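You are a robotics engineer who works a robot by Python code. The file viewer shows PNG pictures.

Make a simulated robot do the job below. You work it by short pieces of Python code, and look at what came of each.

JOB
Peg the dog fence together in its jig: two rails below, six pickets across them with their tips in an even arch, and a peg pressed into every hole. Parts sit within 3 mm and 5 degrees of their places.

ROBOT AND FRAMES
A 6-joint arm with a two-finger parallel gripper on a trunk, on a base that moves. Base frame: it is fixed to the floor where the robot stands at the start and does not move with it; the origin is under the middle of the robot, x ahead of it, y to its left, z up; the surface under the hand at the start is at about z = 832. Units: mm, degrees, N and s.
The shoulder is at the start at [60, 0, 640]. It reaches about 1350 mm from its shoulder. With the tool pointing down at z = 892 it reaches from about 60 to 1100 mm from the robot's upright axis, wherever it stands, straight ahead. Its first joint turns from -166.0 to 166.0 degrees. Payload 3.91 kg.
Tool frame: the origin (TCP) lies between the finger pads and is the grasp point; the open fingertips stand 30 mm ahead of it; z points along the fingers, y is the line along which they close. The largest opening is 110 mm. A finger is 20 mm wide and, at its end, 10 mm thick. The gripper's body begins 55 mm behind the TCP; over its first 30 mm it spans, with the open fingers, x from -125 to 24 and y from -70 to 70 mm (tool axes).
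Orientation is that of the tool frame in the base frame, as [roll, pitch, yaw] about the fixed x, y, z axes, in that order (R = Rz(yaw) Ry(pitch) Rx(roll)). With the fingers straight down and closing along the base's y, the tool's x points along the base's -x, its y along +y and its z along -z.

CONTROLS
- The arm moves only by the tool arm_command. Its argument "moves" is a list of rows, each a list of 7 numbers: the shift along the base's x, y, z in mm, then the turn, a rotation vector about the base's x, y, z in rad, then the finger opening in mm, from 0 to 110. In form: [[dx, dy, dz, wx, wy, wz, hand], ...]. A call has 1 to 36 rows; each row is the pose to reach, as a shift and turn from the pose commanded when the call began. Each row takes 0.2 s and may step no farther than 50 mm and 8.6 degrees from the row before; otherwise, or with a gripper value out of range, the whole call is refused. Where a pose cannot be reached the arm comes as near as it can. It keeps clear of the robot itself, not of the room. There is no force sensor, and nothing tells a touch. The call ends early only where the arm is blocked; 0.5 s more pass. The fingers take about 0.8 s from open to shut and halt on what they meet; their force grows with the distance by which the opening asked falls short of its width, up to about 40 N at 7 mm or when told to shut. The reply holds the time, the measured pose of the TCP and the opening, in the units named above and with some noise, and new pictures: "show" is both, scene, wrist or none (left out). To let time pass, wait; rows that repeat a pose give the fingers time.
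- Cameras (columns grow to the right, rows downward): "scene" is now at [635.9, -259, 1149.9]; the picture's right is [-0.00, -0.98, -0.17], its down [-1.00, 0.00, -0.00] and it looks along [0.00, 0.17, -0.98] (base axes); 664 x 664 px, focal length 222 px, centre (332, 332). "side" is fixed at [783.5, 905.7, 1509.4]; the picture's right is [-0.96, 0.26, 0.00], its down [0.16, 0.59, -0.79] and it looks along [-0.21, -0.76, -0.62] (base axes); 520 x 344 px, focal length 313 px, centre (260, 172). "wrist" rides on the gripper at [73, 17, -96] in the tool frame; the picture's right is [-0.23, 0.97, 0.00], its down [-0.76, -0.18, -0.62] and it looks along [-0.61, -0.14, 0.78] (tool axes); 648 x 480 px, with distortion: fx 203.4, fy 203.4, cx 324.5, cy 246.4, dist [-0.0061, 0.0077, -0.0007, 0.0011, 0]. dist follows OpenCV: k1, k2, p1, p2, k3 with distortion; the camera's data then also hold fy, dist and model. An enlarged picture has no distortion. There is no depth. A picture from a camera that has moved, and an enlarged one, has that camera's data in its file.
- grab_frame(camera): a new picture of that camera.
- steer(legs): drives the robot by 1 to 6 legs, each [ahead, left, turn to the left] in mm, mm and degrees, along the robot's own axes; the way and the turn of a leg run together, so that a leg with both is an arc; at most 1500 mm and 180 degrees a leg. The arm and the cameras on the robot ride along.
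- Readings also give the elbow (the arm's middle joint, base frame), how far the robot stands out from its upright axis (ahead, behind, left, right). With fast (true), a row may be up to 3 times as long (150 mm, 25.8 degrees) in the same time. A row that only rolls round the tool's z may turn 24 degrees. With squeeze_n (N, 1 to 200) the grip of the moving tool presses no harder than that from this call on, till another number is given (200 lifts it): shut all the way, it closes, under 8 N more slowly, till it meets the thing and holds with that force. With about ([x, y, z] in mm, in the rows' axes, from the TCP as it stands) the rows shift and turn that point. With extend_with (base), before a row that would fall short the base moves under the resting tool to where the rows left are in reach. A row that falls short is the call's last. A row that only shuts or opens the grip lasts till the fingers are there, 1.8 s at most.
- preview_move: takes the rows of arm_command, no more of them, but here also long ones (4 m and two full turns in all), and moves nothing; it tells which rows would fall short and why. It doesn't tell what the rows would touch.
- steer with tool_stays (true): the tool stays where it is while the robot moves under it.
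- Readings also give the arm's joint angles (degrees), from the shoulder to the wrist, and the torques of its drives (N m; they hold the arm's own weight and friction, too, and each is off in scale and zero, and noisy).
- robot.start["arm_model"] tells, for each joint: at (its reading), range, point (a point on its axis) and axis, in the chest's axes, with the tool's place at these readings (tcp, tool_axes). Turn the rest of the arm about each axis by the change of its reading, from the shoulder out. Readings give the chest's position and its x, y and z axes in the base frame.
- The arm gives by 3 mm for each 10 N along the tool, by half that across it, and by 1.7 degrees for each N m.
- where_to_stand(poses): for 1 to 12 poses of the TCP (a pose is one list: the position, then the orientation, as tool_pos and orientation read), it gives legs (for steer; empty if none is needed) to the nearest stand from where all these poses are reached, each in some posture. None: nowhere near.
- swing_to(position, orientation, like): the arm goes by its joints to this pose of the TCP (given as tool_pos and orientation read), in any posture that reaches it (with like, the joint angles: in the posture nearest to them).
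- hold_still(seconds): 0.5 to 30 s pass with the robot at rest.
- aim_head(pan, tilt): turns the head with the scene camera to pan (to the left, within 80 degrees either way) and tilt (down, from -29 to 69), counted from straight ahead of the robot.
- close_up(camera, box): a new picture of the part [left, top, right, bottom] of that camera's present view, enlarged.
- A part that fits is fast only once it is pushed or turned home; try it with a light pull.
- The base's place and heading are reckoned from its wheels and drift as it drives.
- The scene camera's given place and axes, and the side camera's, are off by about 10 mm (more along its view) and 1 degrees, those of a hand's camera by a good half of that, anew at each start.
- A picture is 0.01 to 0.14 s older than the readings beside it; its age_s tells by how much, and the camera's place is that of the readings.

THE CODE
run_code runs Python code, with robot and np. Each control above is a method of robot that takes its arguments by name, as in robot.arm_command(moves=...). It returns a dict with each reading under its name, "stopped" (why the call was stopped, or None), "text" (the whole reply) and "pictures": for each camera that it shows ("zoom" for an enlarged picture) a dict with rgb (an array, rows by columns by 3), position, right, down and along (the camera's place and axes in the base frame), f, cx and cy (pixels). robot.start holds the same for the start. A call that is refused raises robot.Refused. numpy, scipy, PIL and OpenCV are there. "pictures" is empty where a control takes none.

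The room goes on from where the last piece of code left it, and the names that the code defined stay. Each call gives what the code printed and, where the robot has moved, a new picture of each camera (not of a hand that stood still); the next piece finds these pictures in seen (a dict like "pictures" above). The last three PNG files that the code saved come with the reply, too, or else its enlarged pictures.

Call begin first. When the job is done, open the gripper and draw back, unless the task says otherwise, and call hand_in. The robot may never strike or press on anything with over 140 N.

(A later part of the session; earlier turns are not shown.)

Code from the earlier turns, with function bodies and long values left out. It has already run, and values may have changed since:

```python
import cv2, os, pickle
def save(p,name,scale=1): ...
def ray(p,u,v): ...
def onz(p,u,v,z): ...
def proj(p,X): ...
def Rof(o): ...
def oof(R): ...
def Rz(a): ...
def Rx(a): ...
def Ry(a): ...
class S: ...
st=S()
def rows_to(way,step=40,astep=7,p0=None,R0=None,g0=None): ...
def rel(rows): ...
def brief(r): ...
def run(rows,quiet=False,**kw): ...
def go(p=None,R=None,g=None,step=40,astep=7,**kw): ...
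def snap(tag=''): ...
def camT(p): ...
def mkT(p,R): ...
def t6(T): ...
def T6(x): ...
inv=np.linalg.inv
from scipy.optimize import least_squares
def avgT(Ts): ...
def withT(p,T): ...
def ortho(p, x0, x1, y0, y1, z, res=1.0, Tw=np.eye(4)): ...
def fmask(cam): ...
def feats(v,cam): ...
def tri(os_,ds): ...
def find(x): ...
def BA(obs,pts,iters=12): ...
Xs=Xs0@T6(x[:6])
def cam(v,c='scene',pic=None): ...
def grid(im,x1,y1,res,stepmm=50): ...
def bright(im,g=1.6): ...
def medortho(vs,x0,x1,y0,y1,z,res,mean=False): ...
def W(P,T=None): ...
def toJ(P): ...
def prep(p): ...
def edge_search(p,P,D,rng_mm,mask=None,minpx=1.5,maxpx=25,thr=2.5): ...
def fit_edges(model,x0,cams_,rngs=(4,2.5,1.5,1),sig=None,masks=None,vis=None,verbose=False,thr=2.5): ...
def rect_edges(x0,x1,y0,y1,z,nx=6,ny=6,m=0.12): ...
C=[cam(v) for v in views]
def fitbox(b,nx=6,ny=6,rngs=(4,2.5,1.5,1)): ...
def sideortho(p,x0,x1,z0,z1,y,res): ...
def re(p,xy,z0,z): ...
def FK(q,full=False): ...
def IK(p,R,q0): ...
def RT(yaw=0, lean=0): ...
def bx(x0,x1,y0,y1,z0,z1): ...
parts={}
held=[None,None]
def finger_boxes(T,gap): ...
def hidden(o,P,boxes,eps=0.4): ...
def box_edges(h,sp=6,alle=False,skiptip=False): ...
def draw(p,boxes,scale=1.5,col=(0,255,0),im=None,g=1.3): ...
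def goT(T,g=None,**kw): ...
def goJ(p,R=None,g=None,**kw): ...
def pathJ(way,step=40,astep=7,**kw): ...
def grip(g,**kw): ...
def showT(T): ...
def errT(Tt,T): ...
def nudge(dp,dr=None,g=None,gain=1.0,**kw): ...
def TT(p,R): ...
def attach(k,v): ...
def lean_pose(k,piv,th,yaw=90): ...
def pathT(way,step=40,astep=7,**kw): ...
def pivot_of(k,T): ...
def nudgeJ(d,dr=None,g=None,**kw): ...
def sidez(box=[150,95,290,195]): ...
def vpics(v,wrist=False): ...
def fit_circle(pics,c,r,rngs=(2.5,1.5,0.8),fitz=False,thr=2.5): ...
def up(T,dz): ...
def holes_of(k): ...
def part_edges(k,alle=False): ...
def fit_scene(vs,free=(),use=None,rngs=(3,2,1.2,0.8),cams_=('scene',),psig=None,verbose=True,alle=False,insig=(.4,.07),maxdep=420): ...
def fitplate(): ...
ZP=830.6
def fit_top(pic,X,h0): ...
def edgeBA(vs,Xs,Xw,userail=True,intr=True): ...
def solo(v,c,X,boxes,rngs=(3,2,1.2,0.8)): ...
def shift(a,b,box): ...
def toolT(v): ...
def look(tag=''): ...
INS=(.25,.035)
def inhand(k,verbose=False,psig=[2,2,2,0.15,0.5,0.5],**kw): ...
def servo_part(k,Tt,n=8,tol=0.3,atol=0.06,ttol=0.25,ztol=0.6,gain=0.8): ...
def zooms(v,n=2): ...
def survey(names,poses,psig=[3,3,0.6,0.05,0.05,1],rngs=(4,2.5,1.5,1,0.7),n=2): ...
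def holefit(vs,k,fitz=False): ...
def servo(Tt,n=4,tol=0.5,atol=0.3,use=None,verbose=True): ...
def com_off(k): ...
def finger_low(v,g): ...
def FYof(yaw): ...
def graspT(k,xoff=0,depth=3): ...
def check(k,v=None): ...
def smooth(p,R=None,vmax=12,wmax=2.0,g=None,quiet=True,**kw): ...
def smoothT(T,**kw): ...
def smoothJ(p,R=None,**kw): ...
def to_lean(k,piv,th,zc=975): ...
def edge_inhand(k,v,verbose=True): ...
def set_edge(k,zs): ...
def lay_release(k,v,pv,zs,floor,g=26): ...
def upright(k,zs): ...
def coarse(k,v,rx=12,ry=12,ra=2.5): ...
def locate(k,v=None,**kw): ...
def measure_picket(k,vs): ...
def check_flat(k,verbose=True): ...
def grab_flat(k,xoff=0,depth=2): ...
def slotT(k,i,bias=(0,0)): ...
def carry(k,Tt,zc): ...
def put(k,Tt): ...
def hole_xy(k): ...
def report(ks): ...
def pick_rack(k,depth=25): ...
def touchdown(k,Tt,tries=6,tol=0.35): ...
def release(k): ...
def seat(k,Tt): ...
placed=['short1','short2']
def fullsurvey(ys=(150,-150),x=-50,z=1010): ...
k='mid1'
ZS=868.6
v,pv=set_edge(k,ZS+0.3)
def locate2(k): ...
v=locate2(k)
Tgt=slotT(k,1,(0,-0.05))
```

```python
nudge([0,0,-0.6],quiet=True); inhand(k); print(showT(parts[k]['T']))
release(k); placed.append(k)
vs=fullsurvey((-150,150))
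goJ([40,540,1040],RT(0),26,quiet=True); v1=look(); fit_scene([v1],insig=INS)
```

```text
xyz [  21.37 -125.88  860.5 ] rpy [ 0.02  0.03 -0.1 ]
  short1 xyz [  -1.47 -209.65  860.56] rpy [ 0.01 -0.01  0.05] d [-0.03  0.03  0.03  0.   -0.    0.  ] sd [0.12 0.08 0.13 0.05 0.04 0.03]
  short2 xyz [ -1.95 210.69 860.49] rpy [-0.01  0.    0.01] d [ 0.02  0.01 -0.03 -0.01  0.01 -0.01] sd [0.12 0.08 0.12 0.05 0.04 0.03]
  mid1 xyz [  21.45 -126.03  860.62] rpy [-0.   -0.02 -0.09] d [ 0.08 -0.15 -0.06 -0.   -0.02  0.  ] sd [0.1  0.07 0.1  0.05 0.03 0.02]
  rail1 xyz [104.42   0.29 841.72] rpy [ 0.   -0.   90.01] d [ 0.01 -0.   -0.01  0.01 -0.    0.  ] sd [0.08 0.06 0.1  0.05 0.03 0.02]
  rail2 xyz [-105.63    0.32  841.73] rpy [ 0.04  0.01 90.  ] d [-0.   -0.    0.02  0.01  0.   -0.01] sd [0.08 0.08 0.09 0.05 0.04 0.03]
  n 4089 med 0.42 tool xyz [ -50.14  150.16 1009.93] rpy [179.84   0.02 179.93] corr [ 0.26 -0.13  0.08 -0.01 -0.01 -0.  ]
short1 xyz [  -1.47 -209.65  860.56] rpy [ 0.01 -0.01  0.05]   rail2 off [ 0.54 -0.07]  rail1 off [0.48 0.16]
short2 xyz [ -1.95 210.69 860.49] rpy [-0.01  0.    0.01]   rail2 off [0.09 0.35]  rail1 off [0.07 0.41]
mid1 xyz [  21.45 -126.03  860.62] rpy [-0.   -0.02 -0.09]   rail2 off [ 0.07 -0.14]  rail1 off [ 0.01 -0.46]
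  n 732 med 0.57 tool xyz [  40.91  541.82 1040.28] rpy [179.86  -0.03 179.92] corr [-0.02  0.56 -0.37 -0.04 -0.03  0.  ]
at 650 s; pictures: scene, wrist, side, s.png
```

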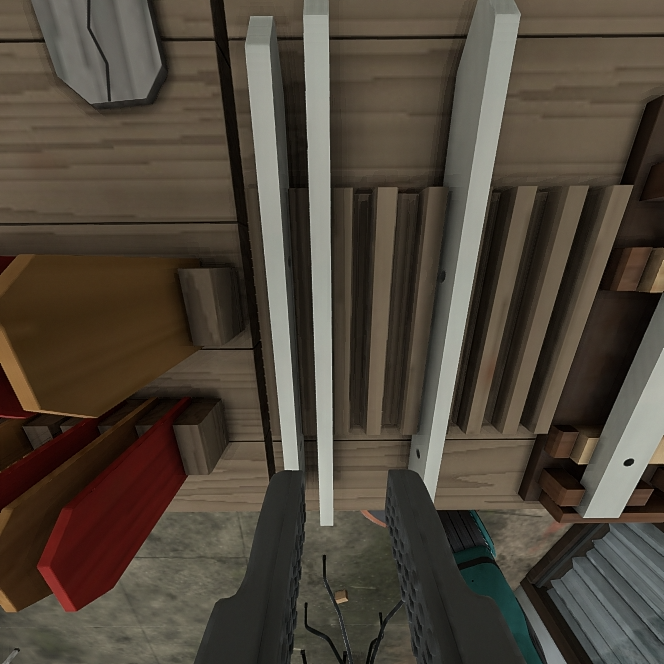

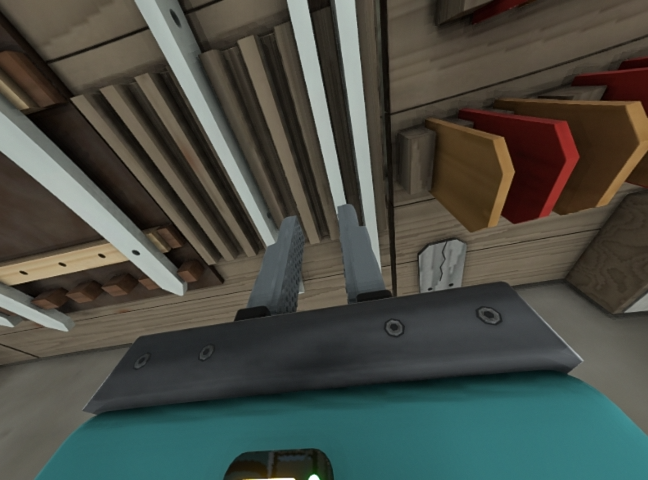

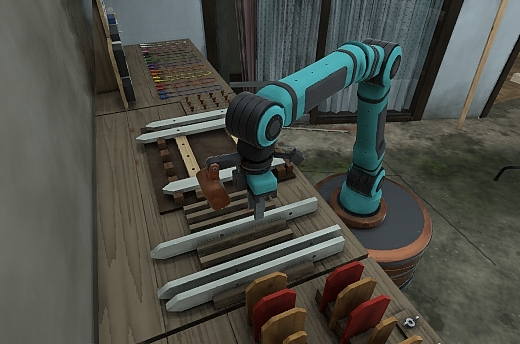

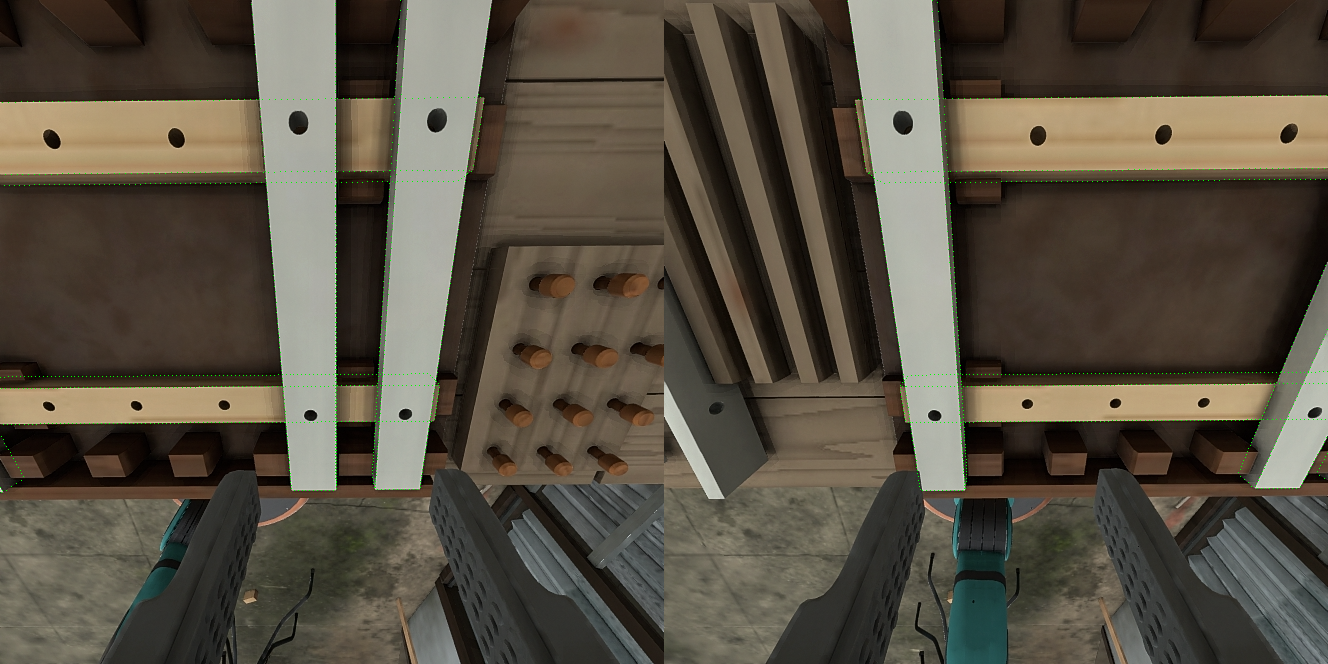

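```python
ps,pw=cam(v1),cam(v1,'wrist')
for a,b in[((97,415),(500,140)),((18,398),(515,172)),((197,347),(428,122))]:
    o1,d1=ray(ps,*a);o2,d2=ray(pw,*b);X=tri([o1,o2],[d1,d2]);print(toJ(X).round(),np.linalg.norm(np.cross(X-o1,d1)).round(1))
def so2(p,y):
    xs=np.arange(-200,250,1.);zs=np.arange(1030,810,-1.);Z,X=np.meshgrid(zs,xs,indexing='ij')
    uv=(proj(p,W(np.stack([X.ravel(),np.full(X.size,y),Z.ravel()],1)))-0.5).reshape(X.shape+(2,)).astype(np.float32); return bright(cv2.remap(p['rgb'],uv[...,0],uv[...,1],cv2.INTER_CUBIC))
save(np.vstack([np.hstack([so2(p,y) for p in(ps,C[11],C[0])]) for y in(675,690,705)]),'a.png')
```

```text
[ 32. 685. 957.] 1.5
[ 55. 694. 974.] 1.4
[ 32. 680. 852.] 5.0
at 650 s; pictures: a.png
```

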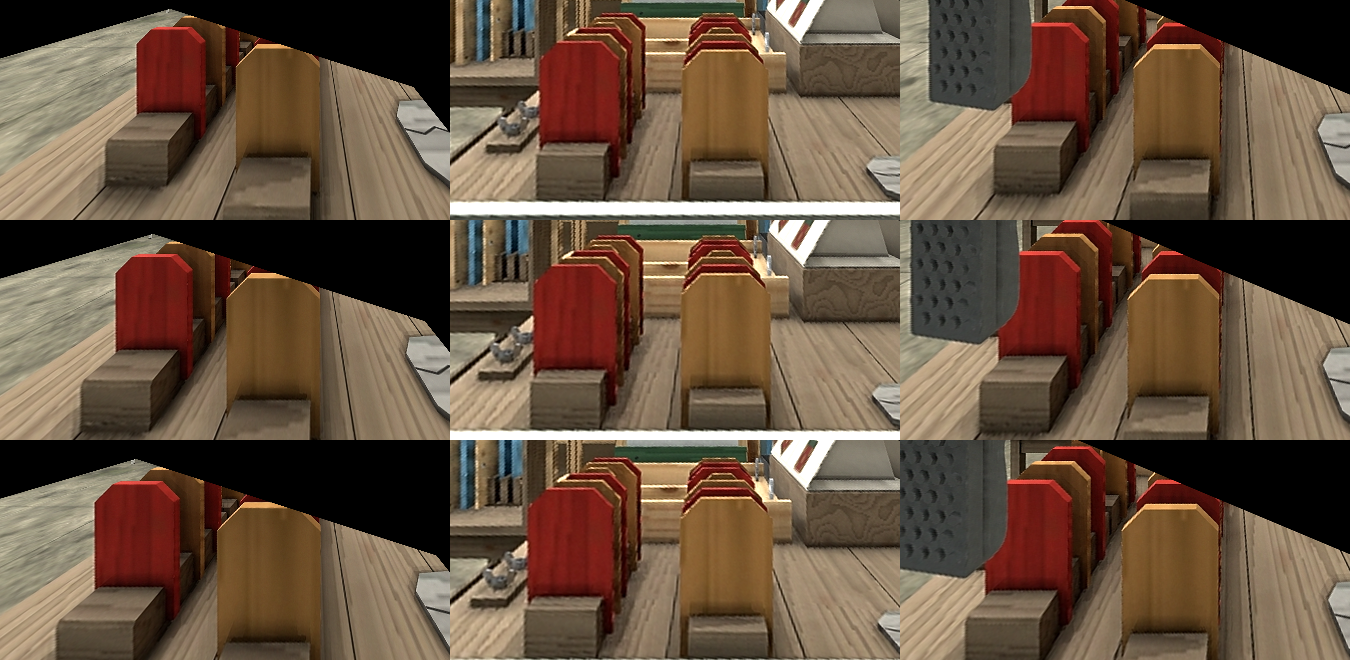

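```python
k='mid2'
pick_rack(k)
v=to_lean(k,[22,0,ZS],50,zc=985)
```

```text
err [ 0.14 -0.91  0.23] [-0.11 -0.04  0.08]
   err [ 0.13  0.38 -0.11] [-0.1  -0.05  0.08]
   err [ 0.05  0.66 -1.23] [-0.09 -0.06  0.07]
   err [ 0.05 -0.02 -0.52] [-0.1  -0.06  0.07]
t=657.0 pos [659.5, 488.6, 878.6] ori [179.9, 0.0, -172.2] gap 15.7 J [-39.1, 18.1, 0.0, 87.5, 0.0, 74.1, 31.2] T [0.51, -55.66, 2.38, -28.06, -0.15, 0.63, 0.0] stop None
[ 8.87  1.84 27.51]
  on edge [ 8.87  1.17 28.17] [-90.03   0.12 179.89] res 0.22 gap 15.7
  on edge [ 8.87  1.19 28.02] [-90.03   0.   179.89] res 0.24 gap 15.7
  on edge [ 8.87  1.18 28.08] [-90.03   0.06 179.9 ] res 0.20 gap 15.7
  on edge [ 8.88  1.22 27.95] [-90.03  -0.02 179.91] res 0.19 gap 15.7
  on edge [ 8.88  1.27 27.87] [-90.03  -0.07 179.95] res 0.20 gap 15.7
  on edge [ 8.87  1.36 27.64] [ -90.03   -0.2  -179.99] res 0.23 gap 15.7
  on edge [ 8.87  1.37 27.63] [ -90.03   -0.15 -179.98] res 0.22 gap 15.7
  on edge [ 8.87  1.54 27.18] [ -90.03   -0.65 -179.82] res 0.33 gap 15.7
  on edge [ 8.89 -0.44 28.2 ] [ -90.03    0.03 -179.96] res 0.21 gap 15.7
  on edge [ 8.89  0.34 27.7 ] [ -90.03   -0.19 -179.97] res 0.21 gap 15.7
t=705.4 pos [690.9, -98.3, 932.4] ori [-130.3, 0.4, -81.7] gap 15.7 J [14.3, -7.8, 0.0, 120.3, 42.4, 26.1, -144.1] T [0.4, -23.9, 2.32, -29.58, 0.19, -0.62, 0.12] stop None
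  on edge [ 8.89  0.98 27.48] [-90.03  -0.13 180.  ] res 0.22 gap 15.7
[[  21.1 -216.8  892. ]
 [  20.7    0.2  892.9]
 [  20.4  217.2  893.8]]
at 706 s; pictures: scene, wrist, side, a.png
```

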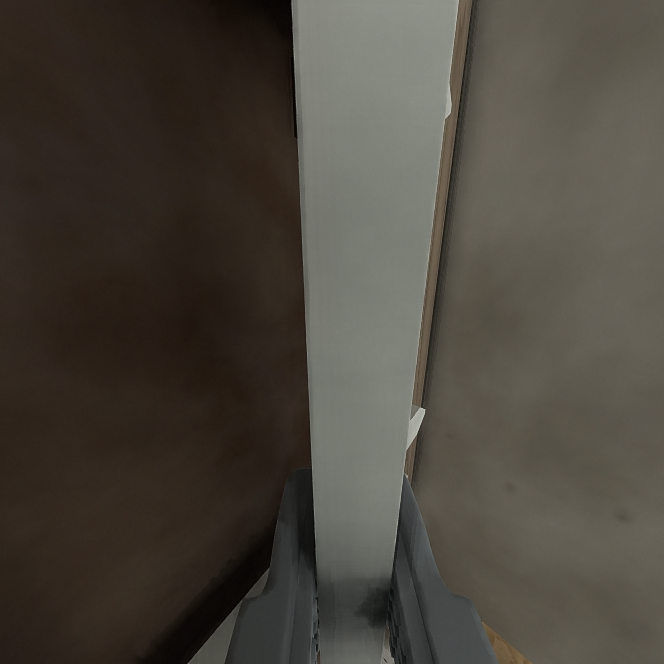

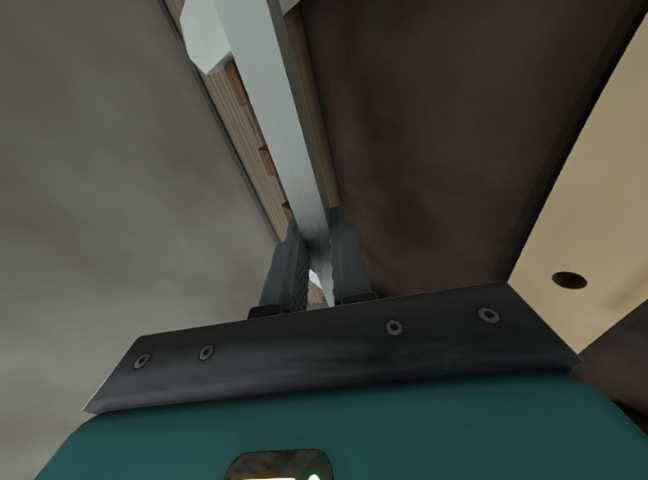

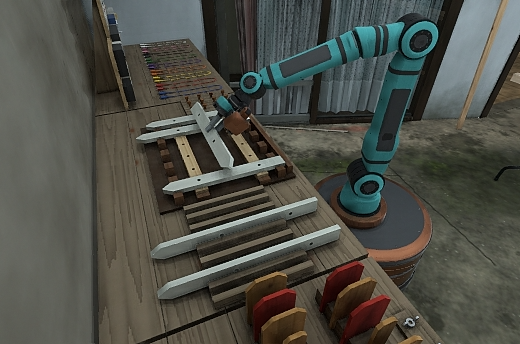

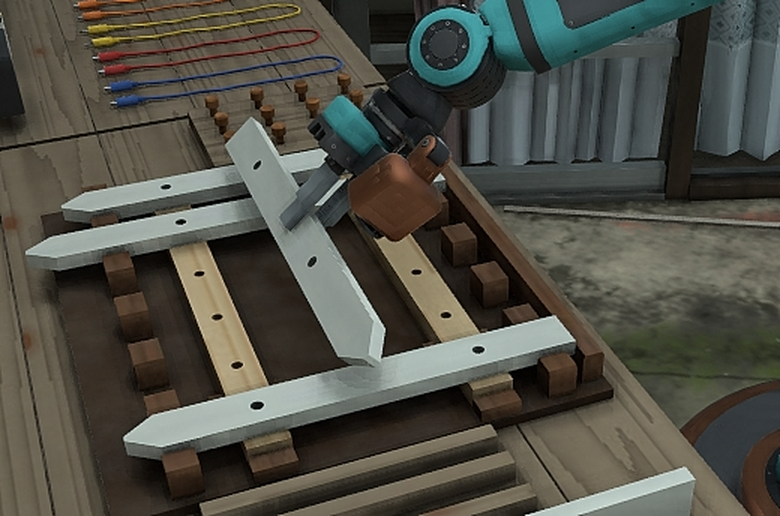

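```python
v,pv=set_edge(k,ZS+0.3)
lay_release(k,v,pv,ZS,ZP,g=30)
upright(k,ZS)
def locate2(k):
    c=toJ(parts[k]['T'][:3,3]); goJ([c[0],c[1]+55,1050],RT(90),58,quiet=True)
    v=locate(k); H=holefit([v],k); measure_picket(k,[v])
    save(draw(cam(v),list(parts.values()),1.2,g=1.1),'b.png')
    assert np.abs(H[:,:2]-hole_xy(k)[:,:2]).max()<0.8
    return v
v=locate2(k)
def seat(k,Tt):
    smoothT(up(Tt,14)@inv(held[1]),vmax=4)
    servo_part(k,up(Tt,14),n=2,tol=0.7,atol=0.25,ztol=1,ttol=0.35)
    smooth(st.p+[0,0,-11.5],vmax=3)
    servo_part(k,up(Tt,2.5),n=3,tol=0.4,atol=0.1,ttol=0.35)
    touchdown(k,Tt,tol=0.42)
grab_flat(k,9,depth=-6)
Tgt=slotT(k,4,(-0.05,0))
carry(k,Tgt,897)
seat(k,Tgt)
```

```text
on edge [ 8.89  0.99 27.49] [ -90.03   -0.12 -180.  ] res 0.20 gap 15.7
  on edge [ 8.89  0.99 27.37] [-90.03  -0.21 180.  ] res 0.20 gap 15.7
[[20.8, -216.2, 873.8], [20.6, 0.8, 874.5], [20.5, 217.8, 875.2]]
  on edge [ 8.89  1.01 27.36] [ -90.03   -0.2  -179.99] res 0.21 gap 15.7
[[20.6, -216.8, 868.8], [20.4, 0.2, 869.1], [20.3, 217.2, 869.5]]
  slide -25.3 -8.5 finger corner over floor 38.4
t=718.3 pos [658.0, -101.8, 900.3] ori [-130.4, 0.3, -81.7] gap 30.6 J [15.9, -9.6, 0.0, 125.6, 48.9, 24.7, -152.0] T [0.41, -19.68, 2.33, -27.5, 0.05, -0.1, 0.14] stop None
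  coarse [703.7   0.    1.    0. ] xyz [ -2.05   1.15 876.6 ] rpy [ 0.    0.   90.04]
  mid2 xyz [ -2.8    2.12 876.65] rpy [-0.   -0.02 90.08] d [ 0.97  0.74  0.05 -0.   -0.02  0.04] sd [0.18 0.05 0.19 0.05 0.04 0.02]
  n 2963 med 0.41 tool xyz [  -3.18   55.39 1049.8 ] rpy [179.95   0.1  -90.04] corr [-0.12  0.57  0.12 -0.02 -0.02  0.  ]
   hole mid2 [  -2.62 -124.88  884.6 ] [  -2.62 -124.88    5.8   884.6 ] 4 0.00
   hole mid2 [ -2.92  85.12 884.69] [ -2.8   85.05   5.7  884.69] 67 0.37
  halfwidth 22.55 foot -216.79 tip 246.49 shoulder 216.73 tiphalf 1.94 length 463.3 423 0.3430007877974546
   err [ 0.6  -0.2   0.32] [-0.11 -0.05  0.11]
   err [ 1.35 -0.46 -2.26] [-0.11 -0.05  0.11]
   err [0.35 0.07 0.21] [-0.11 -0.05  0.12]
  mid2 xyz [ -2.9    2.55 876.46] rpy [-0.   -0.01 90.08] d [ 0.44  0.1  -0.19 -0.    0.01 -0.  ] sd [0.17 0.14 0.12 0.1  0.08 0.1 ]
  n 238 med 0.20 tool xyz [ -3.56  11.29 892.34] rpy [179.92   0.17 -90.  ] corr [-0.06  0.55  0.08 -0.02 -0.01  0.01]
  in hand [ 8.76 -0.67 15.85] [179.91  -0.16 179.93] 44.4
  in hand [ 8.75 -0.74 15.96] [179.91  -0.09 179.87] 44.4
  in hand [ 9.95  1.13 15.82] [179.91  -0.18 179.92] 44.4
  in hand [ 9.96  1.14 15.79] [179.9   -0.2  179.92] 44.4
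   err [-0.25 -0.06 -0.24] [-0.05 -0.14 -0.08] | hand [ 9.95  1.15 15.83] [179.89  -0.17 179.94]
   err [-0.52 -0.05  0.03] [-0.04 -0.18 -0.03] | hand [ 9.96  1.15 15.84] [179.89  -0.2  179.94]
   err [ 0.04 -0.04 -0.26] [-0.04 -0.11 -0.03] | hand [ 9.97  1.15 15.84] [179.89  -0.21 179.94]
  down xyz [ 21.42 126.27 861.46] rpy [0.05 0.44 0.02] worst 0.06
  down xyz [ 21.45 126.19 861.26] rpy [0.04 0.48 0.02] worst 0.13
  down xyz [ 21.45 126.2  861.28] rpy [0.03 0.42 0.01] worst 0.11
  down xyz [ 21.43 126.45 861.57] rpy [ 0.02  0.32 -0.01] worst 0.19
  down xyz [ 21.42 126.34 862.63] rpy [0.03 0.31 0.01] worst 0.08
  down xyz [ 21.42 126.42 861.5 ] rpy [-0.07  0.13 -0.01] worst 0.16
at 775 s; pictures: scene, wrist, side, a.png, b.png
```

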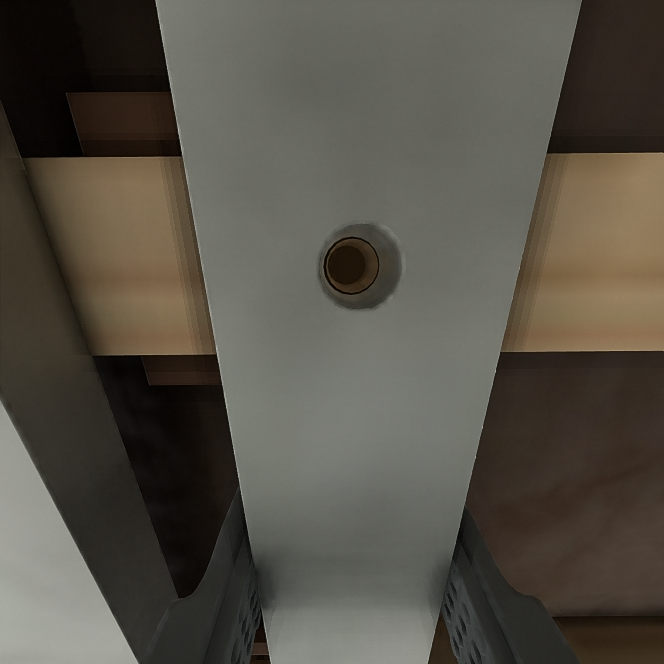

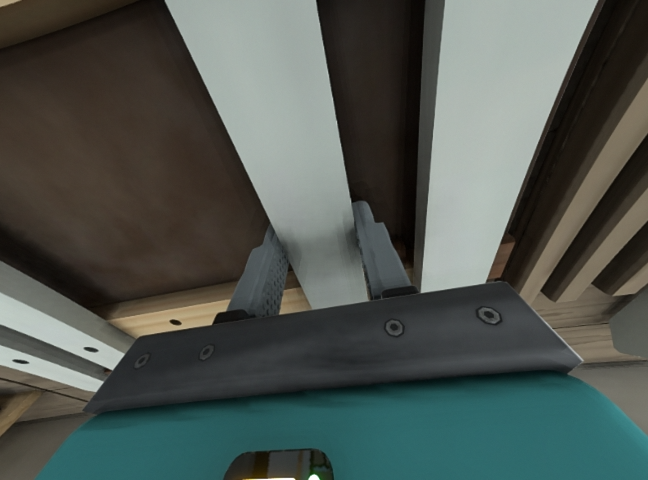

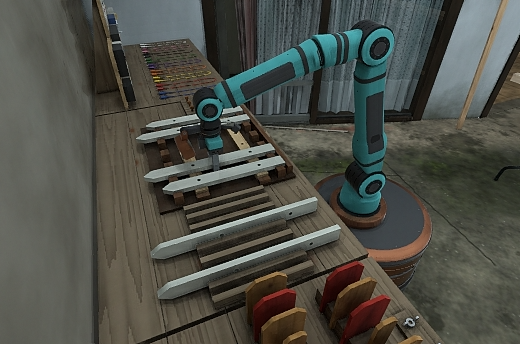

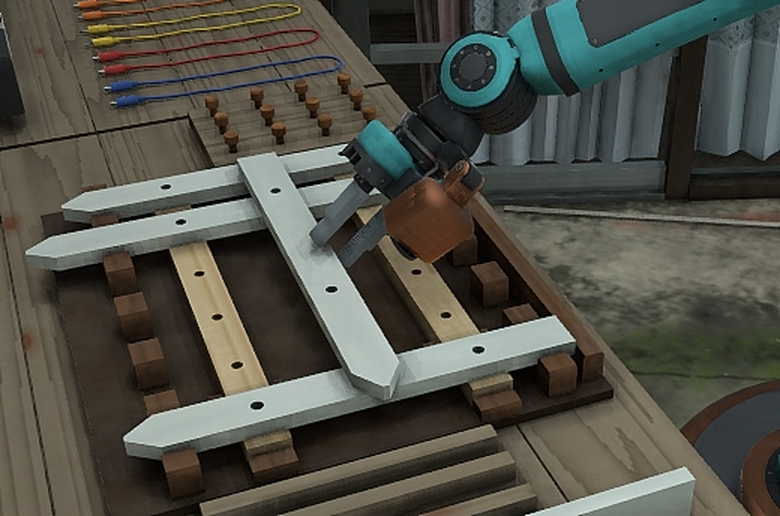

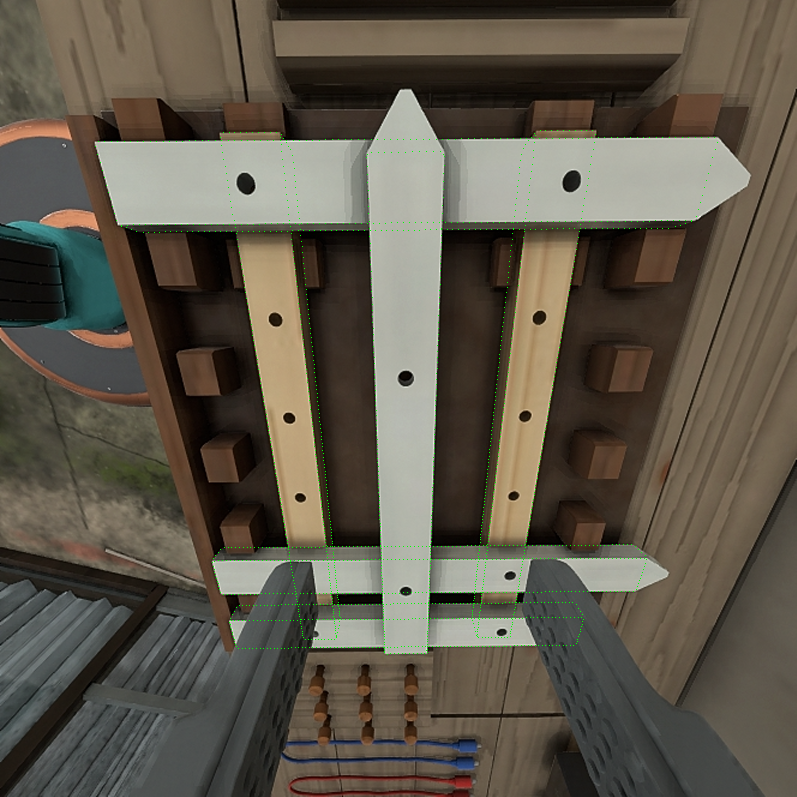

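```python
def touchdown(k,Tt,tries=6,tol=0.42):
    for i in range(tries):
        for j in range(3):
            dz=Tt[2,3]-parts[k]['T'][2,3]+0.15
            if dz>-0.35 and j: break
            smooth(st.p+[0,0,dz],vmax=0.8); inhand(k)
        E=np.array([toJ(W([x,0,0],Tt))-toJ(W([x,0,0],parts[k]['T'])) for x in holes_of(k)[0]]); worst=np.linalg.norm(E[:,:2],axis=1).max()
        print('  down',showT(parts[k]['T']),'worst %.2f'%worst)
        if worst<tol+0.04*i or i==tries-1: return
        dp,dr=errT(Tt,parts[k]['T'])
        smooth(st.p+[0,0,2.5],vmax=1.5)
        nudge([dp[0]*0.6,dp[1]*0.6,0],[0,0,dr[2]*(abs(dr[2])>0.1)*0.7],quiet=True); inhand(k)
nudge([0,0,-0.6],quiet=True); inhand(k); print(showT(parts[k]['T']))
release(k); placed.append(k)
vs=fullsurvey((-150,150))
k='long1'
pick_rack(k)
v=to_lean(k,[22,-9,ZS],50,zc=985)
```

```text
xyz [ 21.43 126.45 860.77] rpy [ 0.01  0.16 -0.  ]
  short1 xyz [  -1.44 -209.68  860.54] rpy [ 0.02 -0.02  0.06] d [ 0.03 -0.03 -0.02  0.   -0.    0.01] sd [0.12 0.08 0.12 0.05 0.04 0.03]
  short2 xyz [ -1.94 210.64 860.53] rpy [-0.02  0.01  0.01] d [ 0.   -0.04  0.03 -0.01  0.01  0.  ] sd [0.12 0.08 0.12 0.05 0.04 0.03]
  mid1 xyz [  21.46 -126.07  860.61] rpy [-0.01 -0.02 -0.08] d [ 0.01 -0.04 -0.01 -0.01 -0.01  0.01] sd [0.1  0.07 0.1  0.05 0.03 0.02]
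  mid2 xyz [ 21.43 126.61 860.66] rpy [-0.   -0.01  0.  ] d [ 0.    0.16 -0.02 -0.   -0.01  0.  ] sd [0.1  0.07 0.09 0.05 0.03 0.03]
  rail1 xyz [104.44   0.26 841.7 ] rpy [ 0.01 -0.01 90.01] d [-0.03 -0.02 -0.02  0.   -0.    0.  ] sd [0.08 0.06 0.1  0.05 0.04 0.02]
  rail2 xyz [-105.6     0.3   841.77] rpy [ 0.05  0.01 90.02] d [-0.02 -0.03  0.04  0.01 -0.    0.02] sd [0.09 0.09 0.1  0.05 0.04 0.04]
  n 4294 med 0.42 tool xyz [ -49.07  150.45 1010.66] rpy [179.83   0.03 179.94] corr [ 0.23 -0.09  0.04 -0.02 -0.01 -0.  ]
short1 xyz [  -1.44 -209.68  860.54] rpy [ 0.02 -0.02  0.06]   rail2 off [ 0.48 -0.1 ]  rail1 off [0.48 0.18]
short2 xyz [ -1.94 210.64 860.53] rpy [-0.02  0.01  0.01]   rail2 off [0.11 0.33]  rail1 off [0.05 0.41]
mid1 xyz [  21.46 -126.07  860.61] rpy [-0.01 -0.02 -0.08]   rail2 off [ 0.01 -0.19]  rail1 off [-0.   -0.44]
mid2 xyz [ 21.43 126.61 860.66] rpy [-0.   -0.01  0.  ]   rail2 off [0.06 0.31]  rail1 off [0.01 0.36]
   err [-1.29 -0.83  0.59] [-0.14 -0.04  0.08]
   err [ 0.64 -0.58  0.13] [-0.13 -0.04  0.07]
   err [-0.4  -0.29 -0.43] [-0.13 -0.04  0.07]
   err [ 0.55 -0.18 -2.18] [-0.14 -0.05  0.08]
   err [ 0.5   0.26 -0.32] [-0.11 -0.05  0.06]
t=795.0 pos [681.2, 328.5, 877.6] ori [179.9, -0.1, -172.1] gap 15.6 J [-28.0, 11.6, 0.0, 96.4, 0.0, 71.7, 20.0] T [-0.34, -46.73, 2.19, -25.42, -0.5, -0.04, 0.13] stop None
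[ 8.52  1.77 28.08]
  on edge [ 8.52  1.29 27.49] [ -90.04   -0.19 -179.99] res 0.21 gap 15.6
  on edge [ 8.52  1.37 27.38] [ -90.04   -0.25 -179.97] res 0.21 gap 15.6
  on edge [ 8.52  1.35 27.4 ] [ -90.04   -0.21 -179.99] res 0.22 gap 15.6
  on edge [ 8.52  1.36 27.46] [ -90.04   -0.17 -179.97] res 0.23 gap 15.6
  on edge [ 8.52  1.4  27.33] [ -90.04   -0.26 -179.95] res 0.23 gap 15.6
  on edge [ 8.52  1.43 27.31] [ -90.04   -0.29 -179.92] res 0.24 gap 15.6
  on edge [ 8.52  1.39 27.25] [ -90.04   -0.29 -179.94] res 0.22 gap 15.6
  on edge [ 8.52  1.42 27.28] [ -90.04   -0.41 -179.9 ] res 0.28 gap 15.6
  on edge [ 8.53 -0.44 28.18] [ -90.04    0.2  -179.95] res 0.25 gap 15.6
  on edge [ 8.53  0.33 27.57] [ -90.04   -0.13 -179.97] res 0.26 gap 15.6
t=841.0 pos [692.9, -106.5, 932.0] ori [-130.2, 0.4, -82.0] gap 15.6 J [15.2, -7.5, 0.0, 120.1, 43.0, 26.5, -145.1] T [0.23, -25.09, 2.36, -29.64, 0.18, -0.43, 0.09] stop None
  on edge [ 8.53  0.84 27.68] [-90.04   0.25 179.88] res 0.27 gap 15.6
[[  21.3 -238.9  891.1]
 [  20.6   -8.6  892.6]
 [  20.   221.7  894.1]]
at 841 s; pictures: scene, wrist, side, s.png, a.png
```

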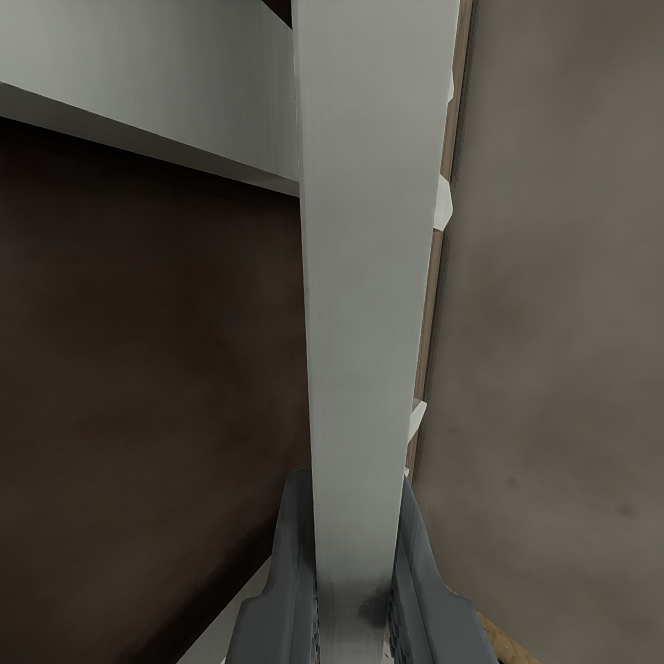

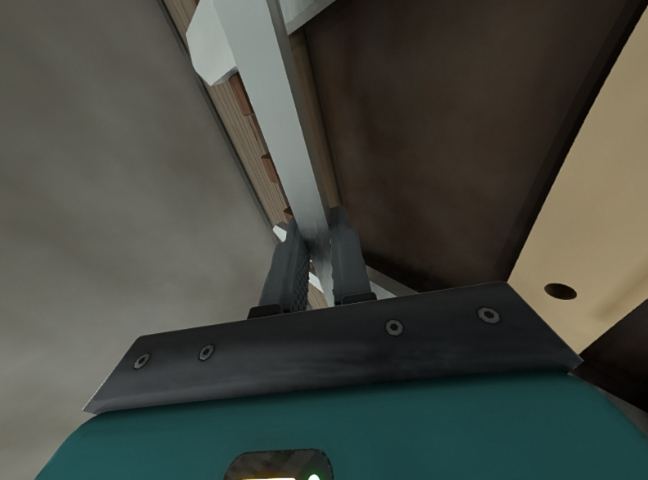

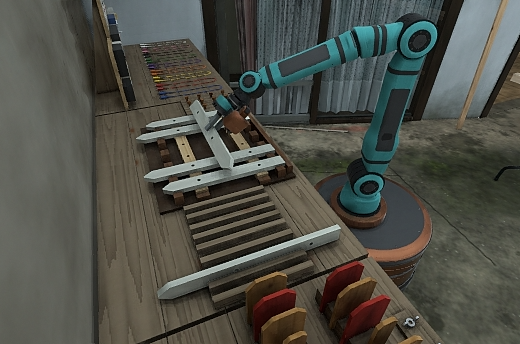

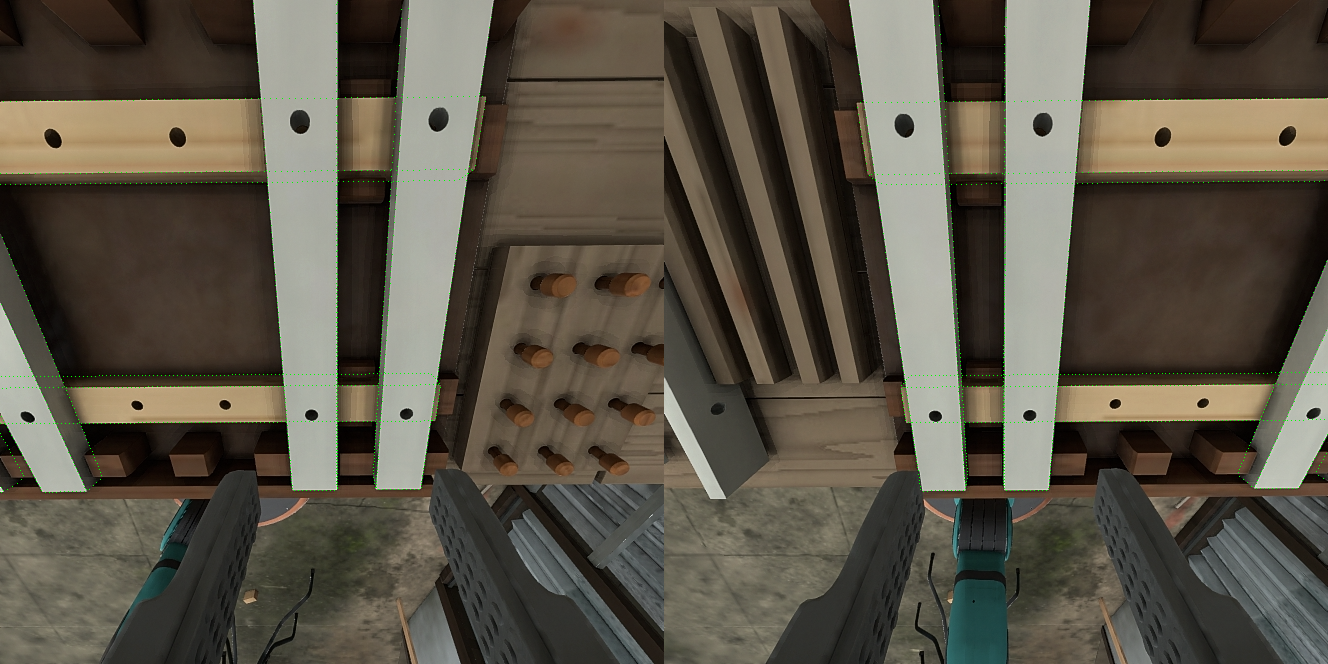

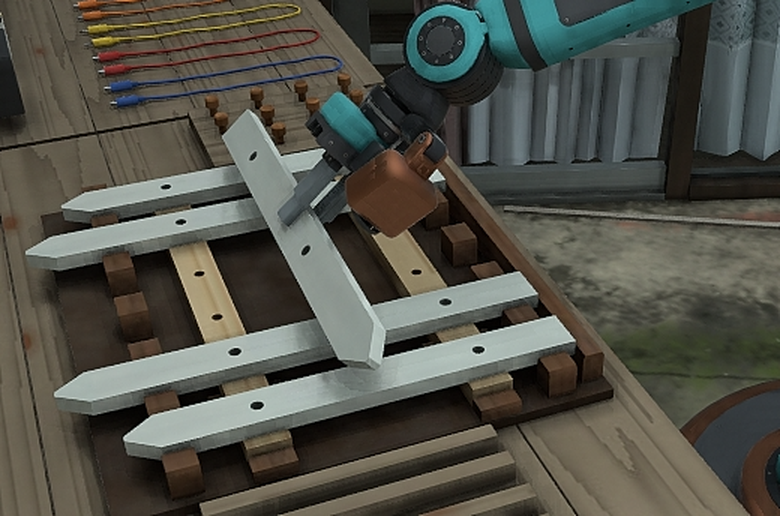

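```python
def edge_inhand(k,v,verbose=True):
    h=parts[k]['h']; im=cv2.GaussianBlur(v['scene']['rgb'].astype(np.float32),(0,0),0.8); p=withT(v['scene'],Xs)
    Ls=[];Rs=[]
    for r in range(6,460,5):
        row=im[r]; ref=np.median(row[348:364],0); d=np.linalg.norm(row-ref,axis=1)/ref.mean()
        ch=np.abs(row[:,2]/(row[:,0]+1)-ref[2]/(ref[0]+1)); bad=(d>0.42)|(ch>0.12)
        l=356
        while l>200 and not bad[l]: l-=1
        q=356
        while q<520 and not bad[q]: q+=1
        Ls.append((l+0.7,r+0.5));Rs.append((q+0.3,r+0.5))
    h0=held[1]; dL=np.array([ray(p,*u)[1] for u in Ls]); dR=np.array([ray(p,*u)[1] for u in Rs]); o=p['position']
    def f(x):
        T=h0@T6(np.r_[0,x[0],x[1],0,x[2],x[3]]); out=[]
        for s,dd in((-1,dL),(1,dR)):
            n=np.cross(W([0,h[1],s*h[2]],T)-o,T[:3,0]); out.append(dd@n/np.linalg.norm(n)*p['f'])
        return np.concatenate(out)
    x2=least_squares(lambda y:f(np.r_[y,0,0]),[0,0],loss='soft_l1',f_scale=0.7).x; x2=least_squares(lambda y:f(np.r_[y,0,0]),x2,loss='cauchy',f_scale=0.5).x
    x=np.r_[x2,0,0]; r=f(x)
    if np.median(np.abs(r))>0.7:
        so=least_squares(f,x,loss='cauchy',f_scale=0.7); x=so.x; r=so.fun; print('  (turned in the grip)')
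    held[1]=h0@T6(np.r_[0,x[0],x[1],0,x[2],x[3]])
    if verbose: print('  on edge',held[1][:3,3].round(2),oof(held[1][:3,:3]).round(2),'res %.2f'%np.median(np.abs(r)),'gap',v['gap'])
held[1]=mkT(held[1][:3,3],Rof([-90.04,-0.1,-179.97]))
v,pv=set_edge(k,ZS+0.3)
lay_release(k,v,pv,ZS,ZP,g=30)
upright(k,ZS)
v=locate2(k)
grab_flat(k,9,depth=-6)
Tgt=slotT(k,2,(-0.05,0))
carry(k,Tgt,897)
seat(k,Tgt)
```

```text
on edge [ 8.53  1.04 27.23] [ -90.04   -0.1  -179.97] res 0.30 gap 15.6
  on edge [ 8.53  1.02 27.28] [ -90.04   -0.1  -179.97] res 0.22 gap 15.6
[[19.7, -239.5, 874.7], [20.4, -9.2, 874.0], [21.1, 221.1, 873.3]]
  on edge [ 8.53  1.02 27.3 ] [ -90.04   -0.1  -179.97] res 0.21 gap 15.6
[[19.6, -238.8, 870.0], [20.3, -8.5, 869.3], [21.0, 221.8, 868.6]]
  slide -25.3 -8.5 finger corner over floor 38.3
t=853.9 pos [658.5, -110.0, 900.5] ori [-130.0, 0.0, -82.0] gap 31.0 J [16.7, -9.4, 0.0, 125.5, 49.9, 24.7, -153.6] T [0.43, -19.1, 2.27, -28.32, 0.1, -0.1, 0.15] stop None
  coarse [740.6  -1.    2.    0. ] xyz [ -3.19  -6.51 876.6 ] rpy [ 0.    0.   89.82]
  long1 xyz [ -4.33  -6.8  876.64] rpy [-0.   -0.01 89.85] d [-0.29  1.14  0.04 -0.   -0.01  0.02] sd [0.2  0.05 0.19 0.05 0.04 0.02]
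  n 3233 med 0.42 tool xyz [  -3.16   47.13 1049.99] rpy [179.79   0.06 -90.08] corr [-0.08  0.59  0.08 -0.02 -0.01 -0.  ]
   hole long1 [  -4.71 -147.1   884.61] [  -4.71 -147.1     5.8   884.61] 4 0.00
   hole long1 [ -4.14  62.9  884.66] [ -4.11  62.86   5.69 884.66] 61 0.30
  halfwidth 22.54 foot -230.11 tip 262.06 shoulder 229.48 tiphalf -0.04 length 492.2 446 0.3910701821962129
   err [ 1.65 -0.24  0.53] [-0.08 -0.19 -0.06]
   err [-0.22  0.22 -0.24] [-0.08 -0.18 -0.06]
   err [-0.42 -0.32 -1.63] [-0.08 -0.19 -0.07]
   err [-0.25  0.14 -0.38] [-0.08 -0.19 -0.07]
  long1 xyz [ -4.45  -6.5  876.46] rpy [-0.   -0.   89.88] d [ 0.3   0.12 -0.18 -0.    0.01  0.03] sd [0.17 0.14 0.13 0.1  0.08 0.1 ]
  n 242 med 0.25 tool xyz [ -5.02   2.25 892.89] rpy [179.77   0.1  -90.05] corr [ 0.05  0.53  0.13 -0.02 -0.01  0.  ]
  in hand [ 8.77 -0.65 16.4 ] [ 179.76   -0.1  -179.93] 44.2
  in hand [ 8.74 -0.71 16.48] [ 179.75   -0.03 -179.98] 44.2
  in hand [ 9.97  1.14 16.41] [ 179.74   -0.1  -179.95] 44.2
  in hand [10.    1.16 16.42] [ 179.74   -0.1  -179.93] 44.2
   err [ 0.46 -0.43  0.09] [-0.2  -0.21 -0.07] | hand [ 9.99  1.15 16.42] [ 179.73   -0.09 -179.94]
   err [ 0.05 -0.36 -0.05] [-0.2  -0.2  -0.02] | hand [ 9.99  1.15 16.41] [ 179.72   -0.12 -179.94]
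  down xyz [ 34.66 -41.31 860.5 ] rpy [0.12 0.08 0.  ] worst 0.42
at 892 s; pictures: scene, wrist, side, a.png, b.png
```

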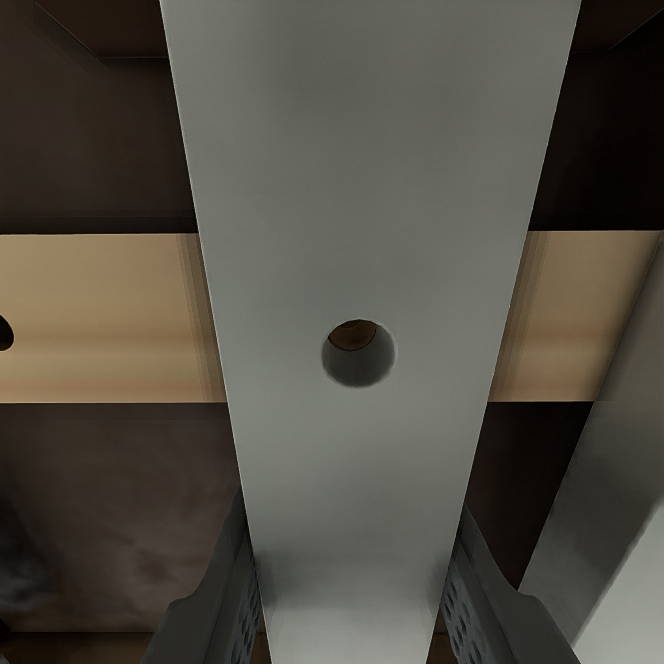

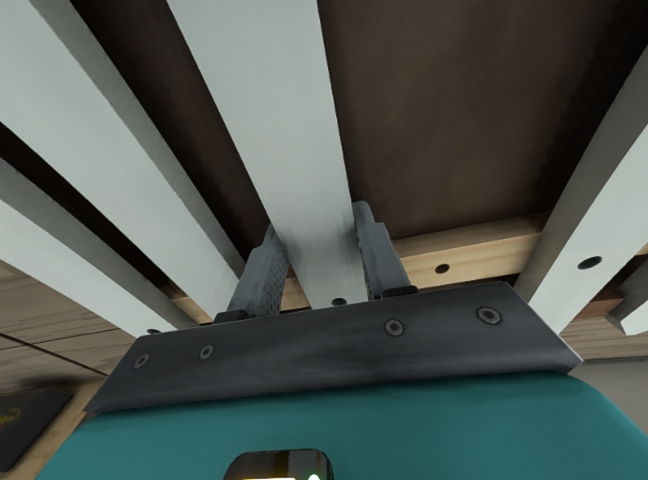

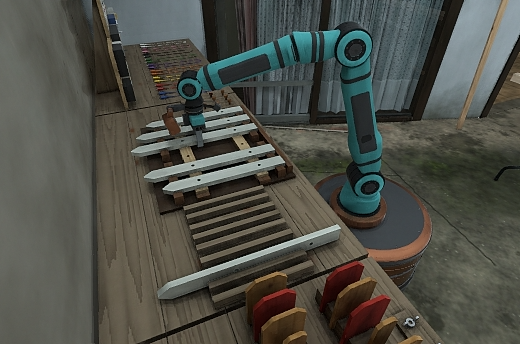

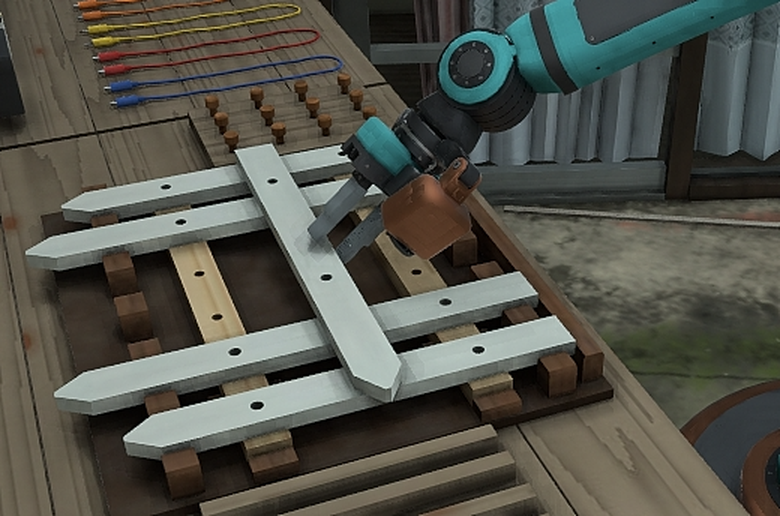

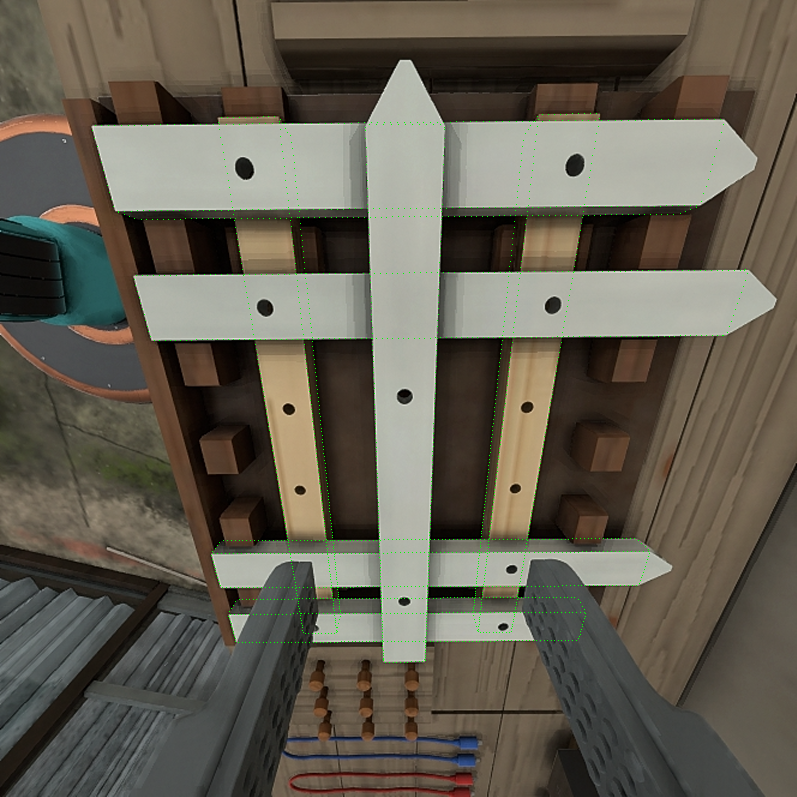

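```python
release(k); placed.append(k)
vs=fullsurvey((-150,150))
k='long2'
pick_rack(k)
v=to_lean(k,[22,23,ZS],50,zc=985)
```

```text
short1 xyz [  -1.44 -209.7   860.55] rpy [ 0.02 -0.02  0.05] d [ 0.   -0.02  0.01  0.   -0.   -0.01] sd [0.12 0.08 0.12 0.05 0.04 0.03]
  short2 xyz [ -1.89 210.69 860.51] rpy [-0.02  0.02  0.01] d [ 0.06  0.05 -0.02 -0.01  0.   -0.  ] sd [0.12 0.08 0.13 0.05 0.04 0.03]
  mid1 xyz [  21.47 -126.09  860.65] rpy [-0.02 -0.02 -0.1 ] d [ 0.   -0.02  0.04 -0.01 -0.   -0.01] sd [0.1  0.07 0.1  0.05 0.03 0.02]
  mid2 xyz [ 21.44 126.67 860.67] rpy [-0.   -0.02  0.01] d [ 0.01  0.06  0.01  0.   -0.01  0.01] sd [0.1  0.07 0.09 0.05 0.03 0.03]
  long1 xyz [ 34.72 -41.51 860.63] rpy [-0.03 -0.   -0.01] d [ 0.06 -0.2  -0.05 -0.03 -0.   -0.01] sd [0.09 0.07 0.07 0.04 0.02 0.02]
  rail1 xyz [104.47   0.28 841.71] rpy [ 0.01  0.   90.01] d [ 0.02 -0.03  0.02  0.    0.01 -0.  ] sd [0.1  0.07 0.11 0.05 0.04 0.03]
  rail2 xyz [-105.56    0.32  841.81] rpy [ 0.06  0.01 90.01] d [ 0.03 -0.04  0.05  0.01  0.   -0.01] sd [0.11 0.11 0.12 0.05 0.04 0.04]
  n 4377 med 0.42 tool xyz [ -49.15  150.71 1009.51] rpy [ 179.97    0.04 -179.91] corr [ 0.2  -0.09  0.06 -0.01  0.   -0.  ]
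short1 xyz [  -1.44 -209.7   860.55] rpy [ 0.02 -0.02  0.05]   rail2 off [ 0.47 -0.13]  rail1 off [0.47 0.11]
short2 xyz [ -1.89 210.69 860.51] rpy [-0.02  0.02  0.01]   rail2 off [0.1  0.36]  rail1 off [0.06 0.43]
mid1 xyz [  21.47 -126.09  860.65] rpy [-0.02 -0.02 -0.1 ]   rail2 off [-0.01 -0.2 ]  rail1 off [-0.02 -0.51]
mid2 xyz [ 21.44 126.67 860.67] rpy [-0.   -0.02  0.01]   rail2 off [0.01 0.33]  rail1 off [-0.02  0.4 ]
long1 xyz [ 34.72 -41.51 860.63] rpy [-0.03 -0.   -0.01]   rail2 off [-0.03  0.21]  rail1 off [-0.05  0.2 ]
   err [-0.21 -1.03  0.55] [ 0.01 -0.02 -0.09]
   err [ 0.57 -0.55 -0.15] [ 0.02 -0.02 -0.08]
   err [-0.57  0.67 -0.55] [ 0.02 -0.02 -0.08]
   err [ 0.44 -0.07  0.15] [ 0.02 -0.02 -0.08]
   err [ 0.32  0.67 -0.98] [ 0.02 -0.02 -0.09]
   err [ 0.36 -1.15  0.4 ] [ 0.03 -0.03 -0.09]
   err [0.34 0.08 0.03] [ 0.02 -0.02 -0.09]
t=913.0 pos [664.9, 449.2, 876.9] ori [179.9, 0.0, -171.9] gap 15.7 J [-36.7, 16.3, 0.0, 90.0, -0.1, 73.4, 28.6] T [-0.02, -55.85, 2.35, -29.1, -0.29, 0.36, 0.06] stop None
[ 8.71  2.09 27.78]
  on edge [ 8.71  1.34 27.85] [ -89.94    0.03 -179.92] res 0.20 gap 15.7
  on edge [ 8.71  1.35 27.86] [ -89.94    0.03 -179.92] res 0.20 gap 15.7
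  on edge [ 8.71  1.34 27.82] [ -89.94    0.03 -179.92] res 0.19 gap 15.7
  on edge [ 8.71  1.34 27.8 ] [ -89.94    0.03 -179.92] res 0.21 gap 15.7
  on edge [ 8.71  1.4  27.79] [ -89.94    0.03 -179.92] res 0.21 gap 15.7
  on edge [ 8.71  1.45 27.79] [ -89.94    0.03 -179.92] res 0.22 gap 15.7
  on edge [ 8.71  1.39 27.73] [ -89.94    0.03 -179.92] res 0.19 gap 15.7
  on edge [ 8.71  1.38 27.94] [ -89.94    0.03 -179.92] res 0.23 gap 15.7
  on edge [ 8.71 -0.42 27.97] [ -89.94    0.03 -179.92] res 0.29 gap 15.7
  on edge [ 8.71  0.4  27.85] [ -89.94    0.03 -179.92] res 0.31 gap 15.7
t=960.9 pos [686.8, -73.8, 931.8] ori [-130.0, 0.3, -81.9] gap 15.7 J [11.6, -8.8, 0.0, 121.3, 39.6, 24.2, -139.7] T [0.17, -23.69, 2.5, -29.74, -0.04, -0.7, 0.18] stop None
  on edge [ 8.71  1.12 27.49] [ -89.94    0.03 -179.92] res 0.30 gap 15.7
[[  19.8 -206.2  892. ]
 [  20.1   24.1  893.3]
 [  20.5  254.4  894.5]]
at 961 s; pictures: scene, wrist, side, s.png, a.png
```

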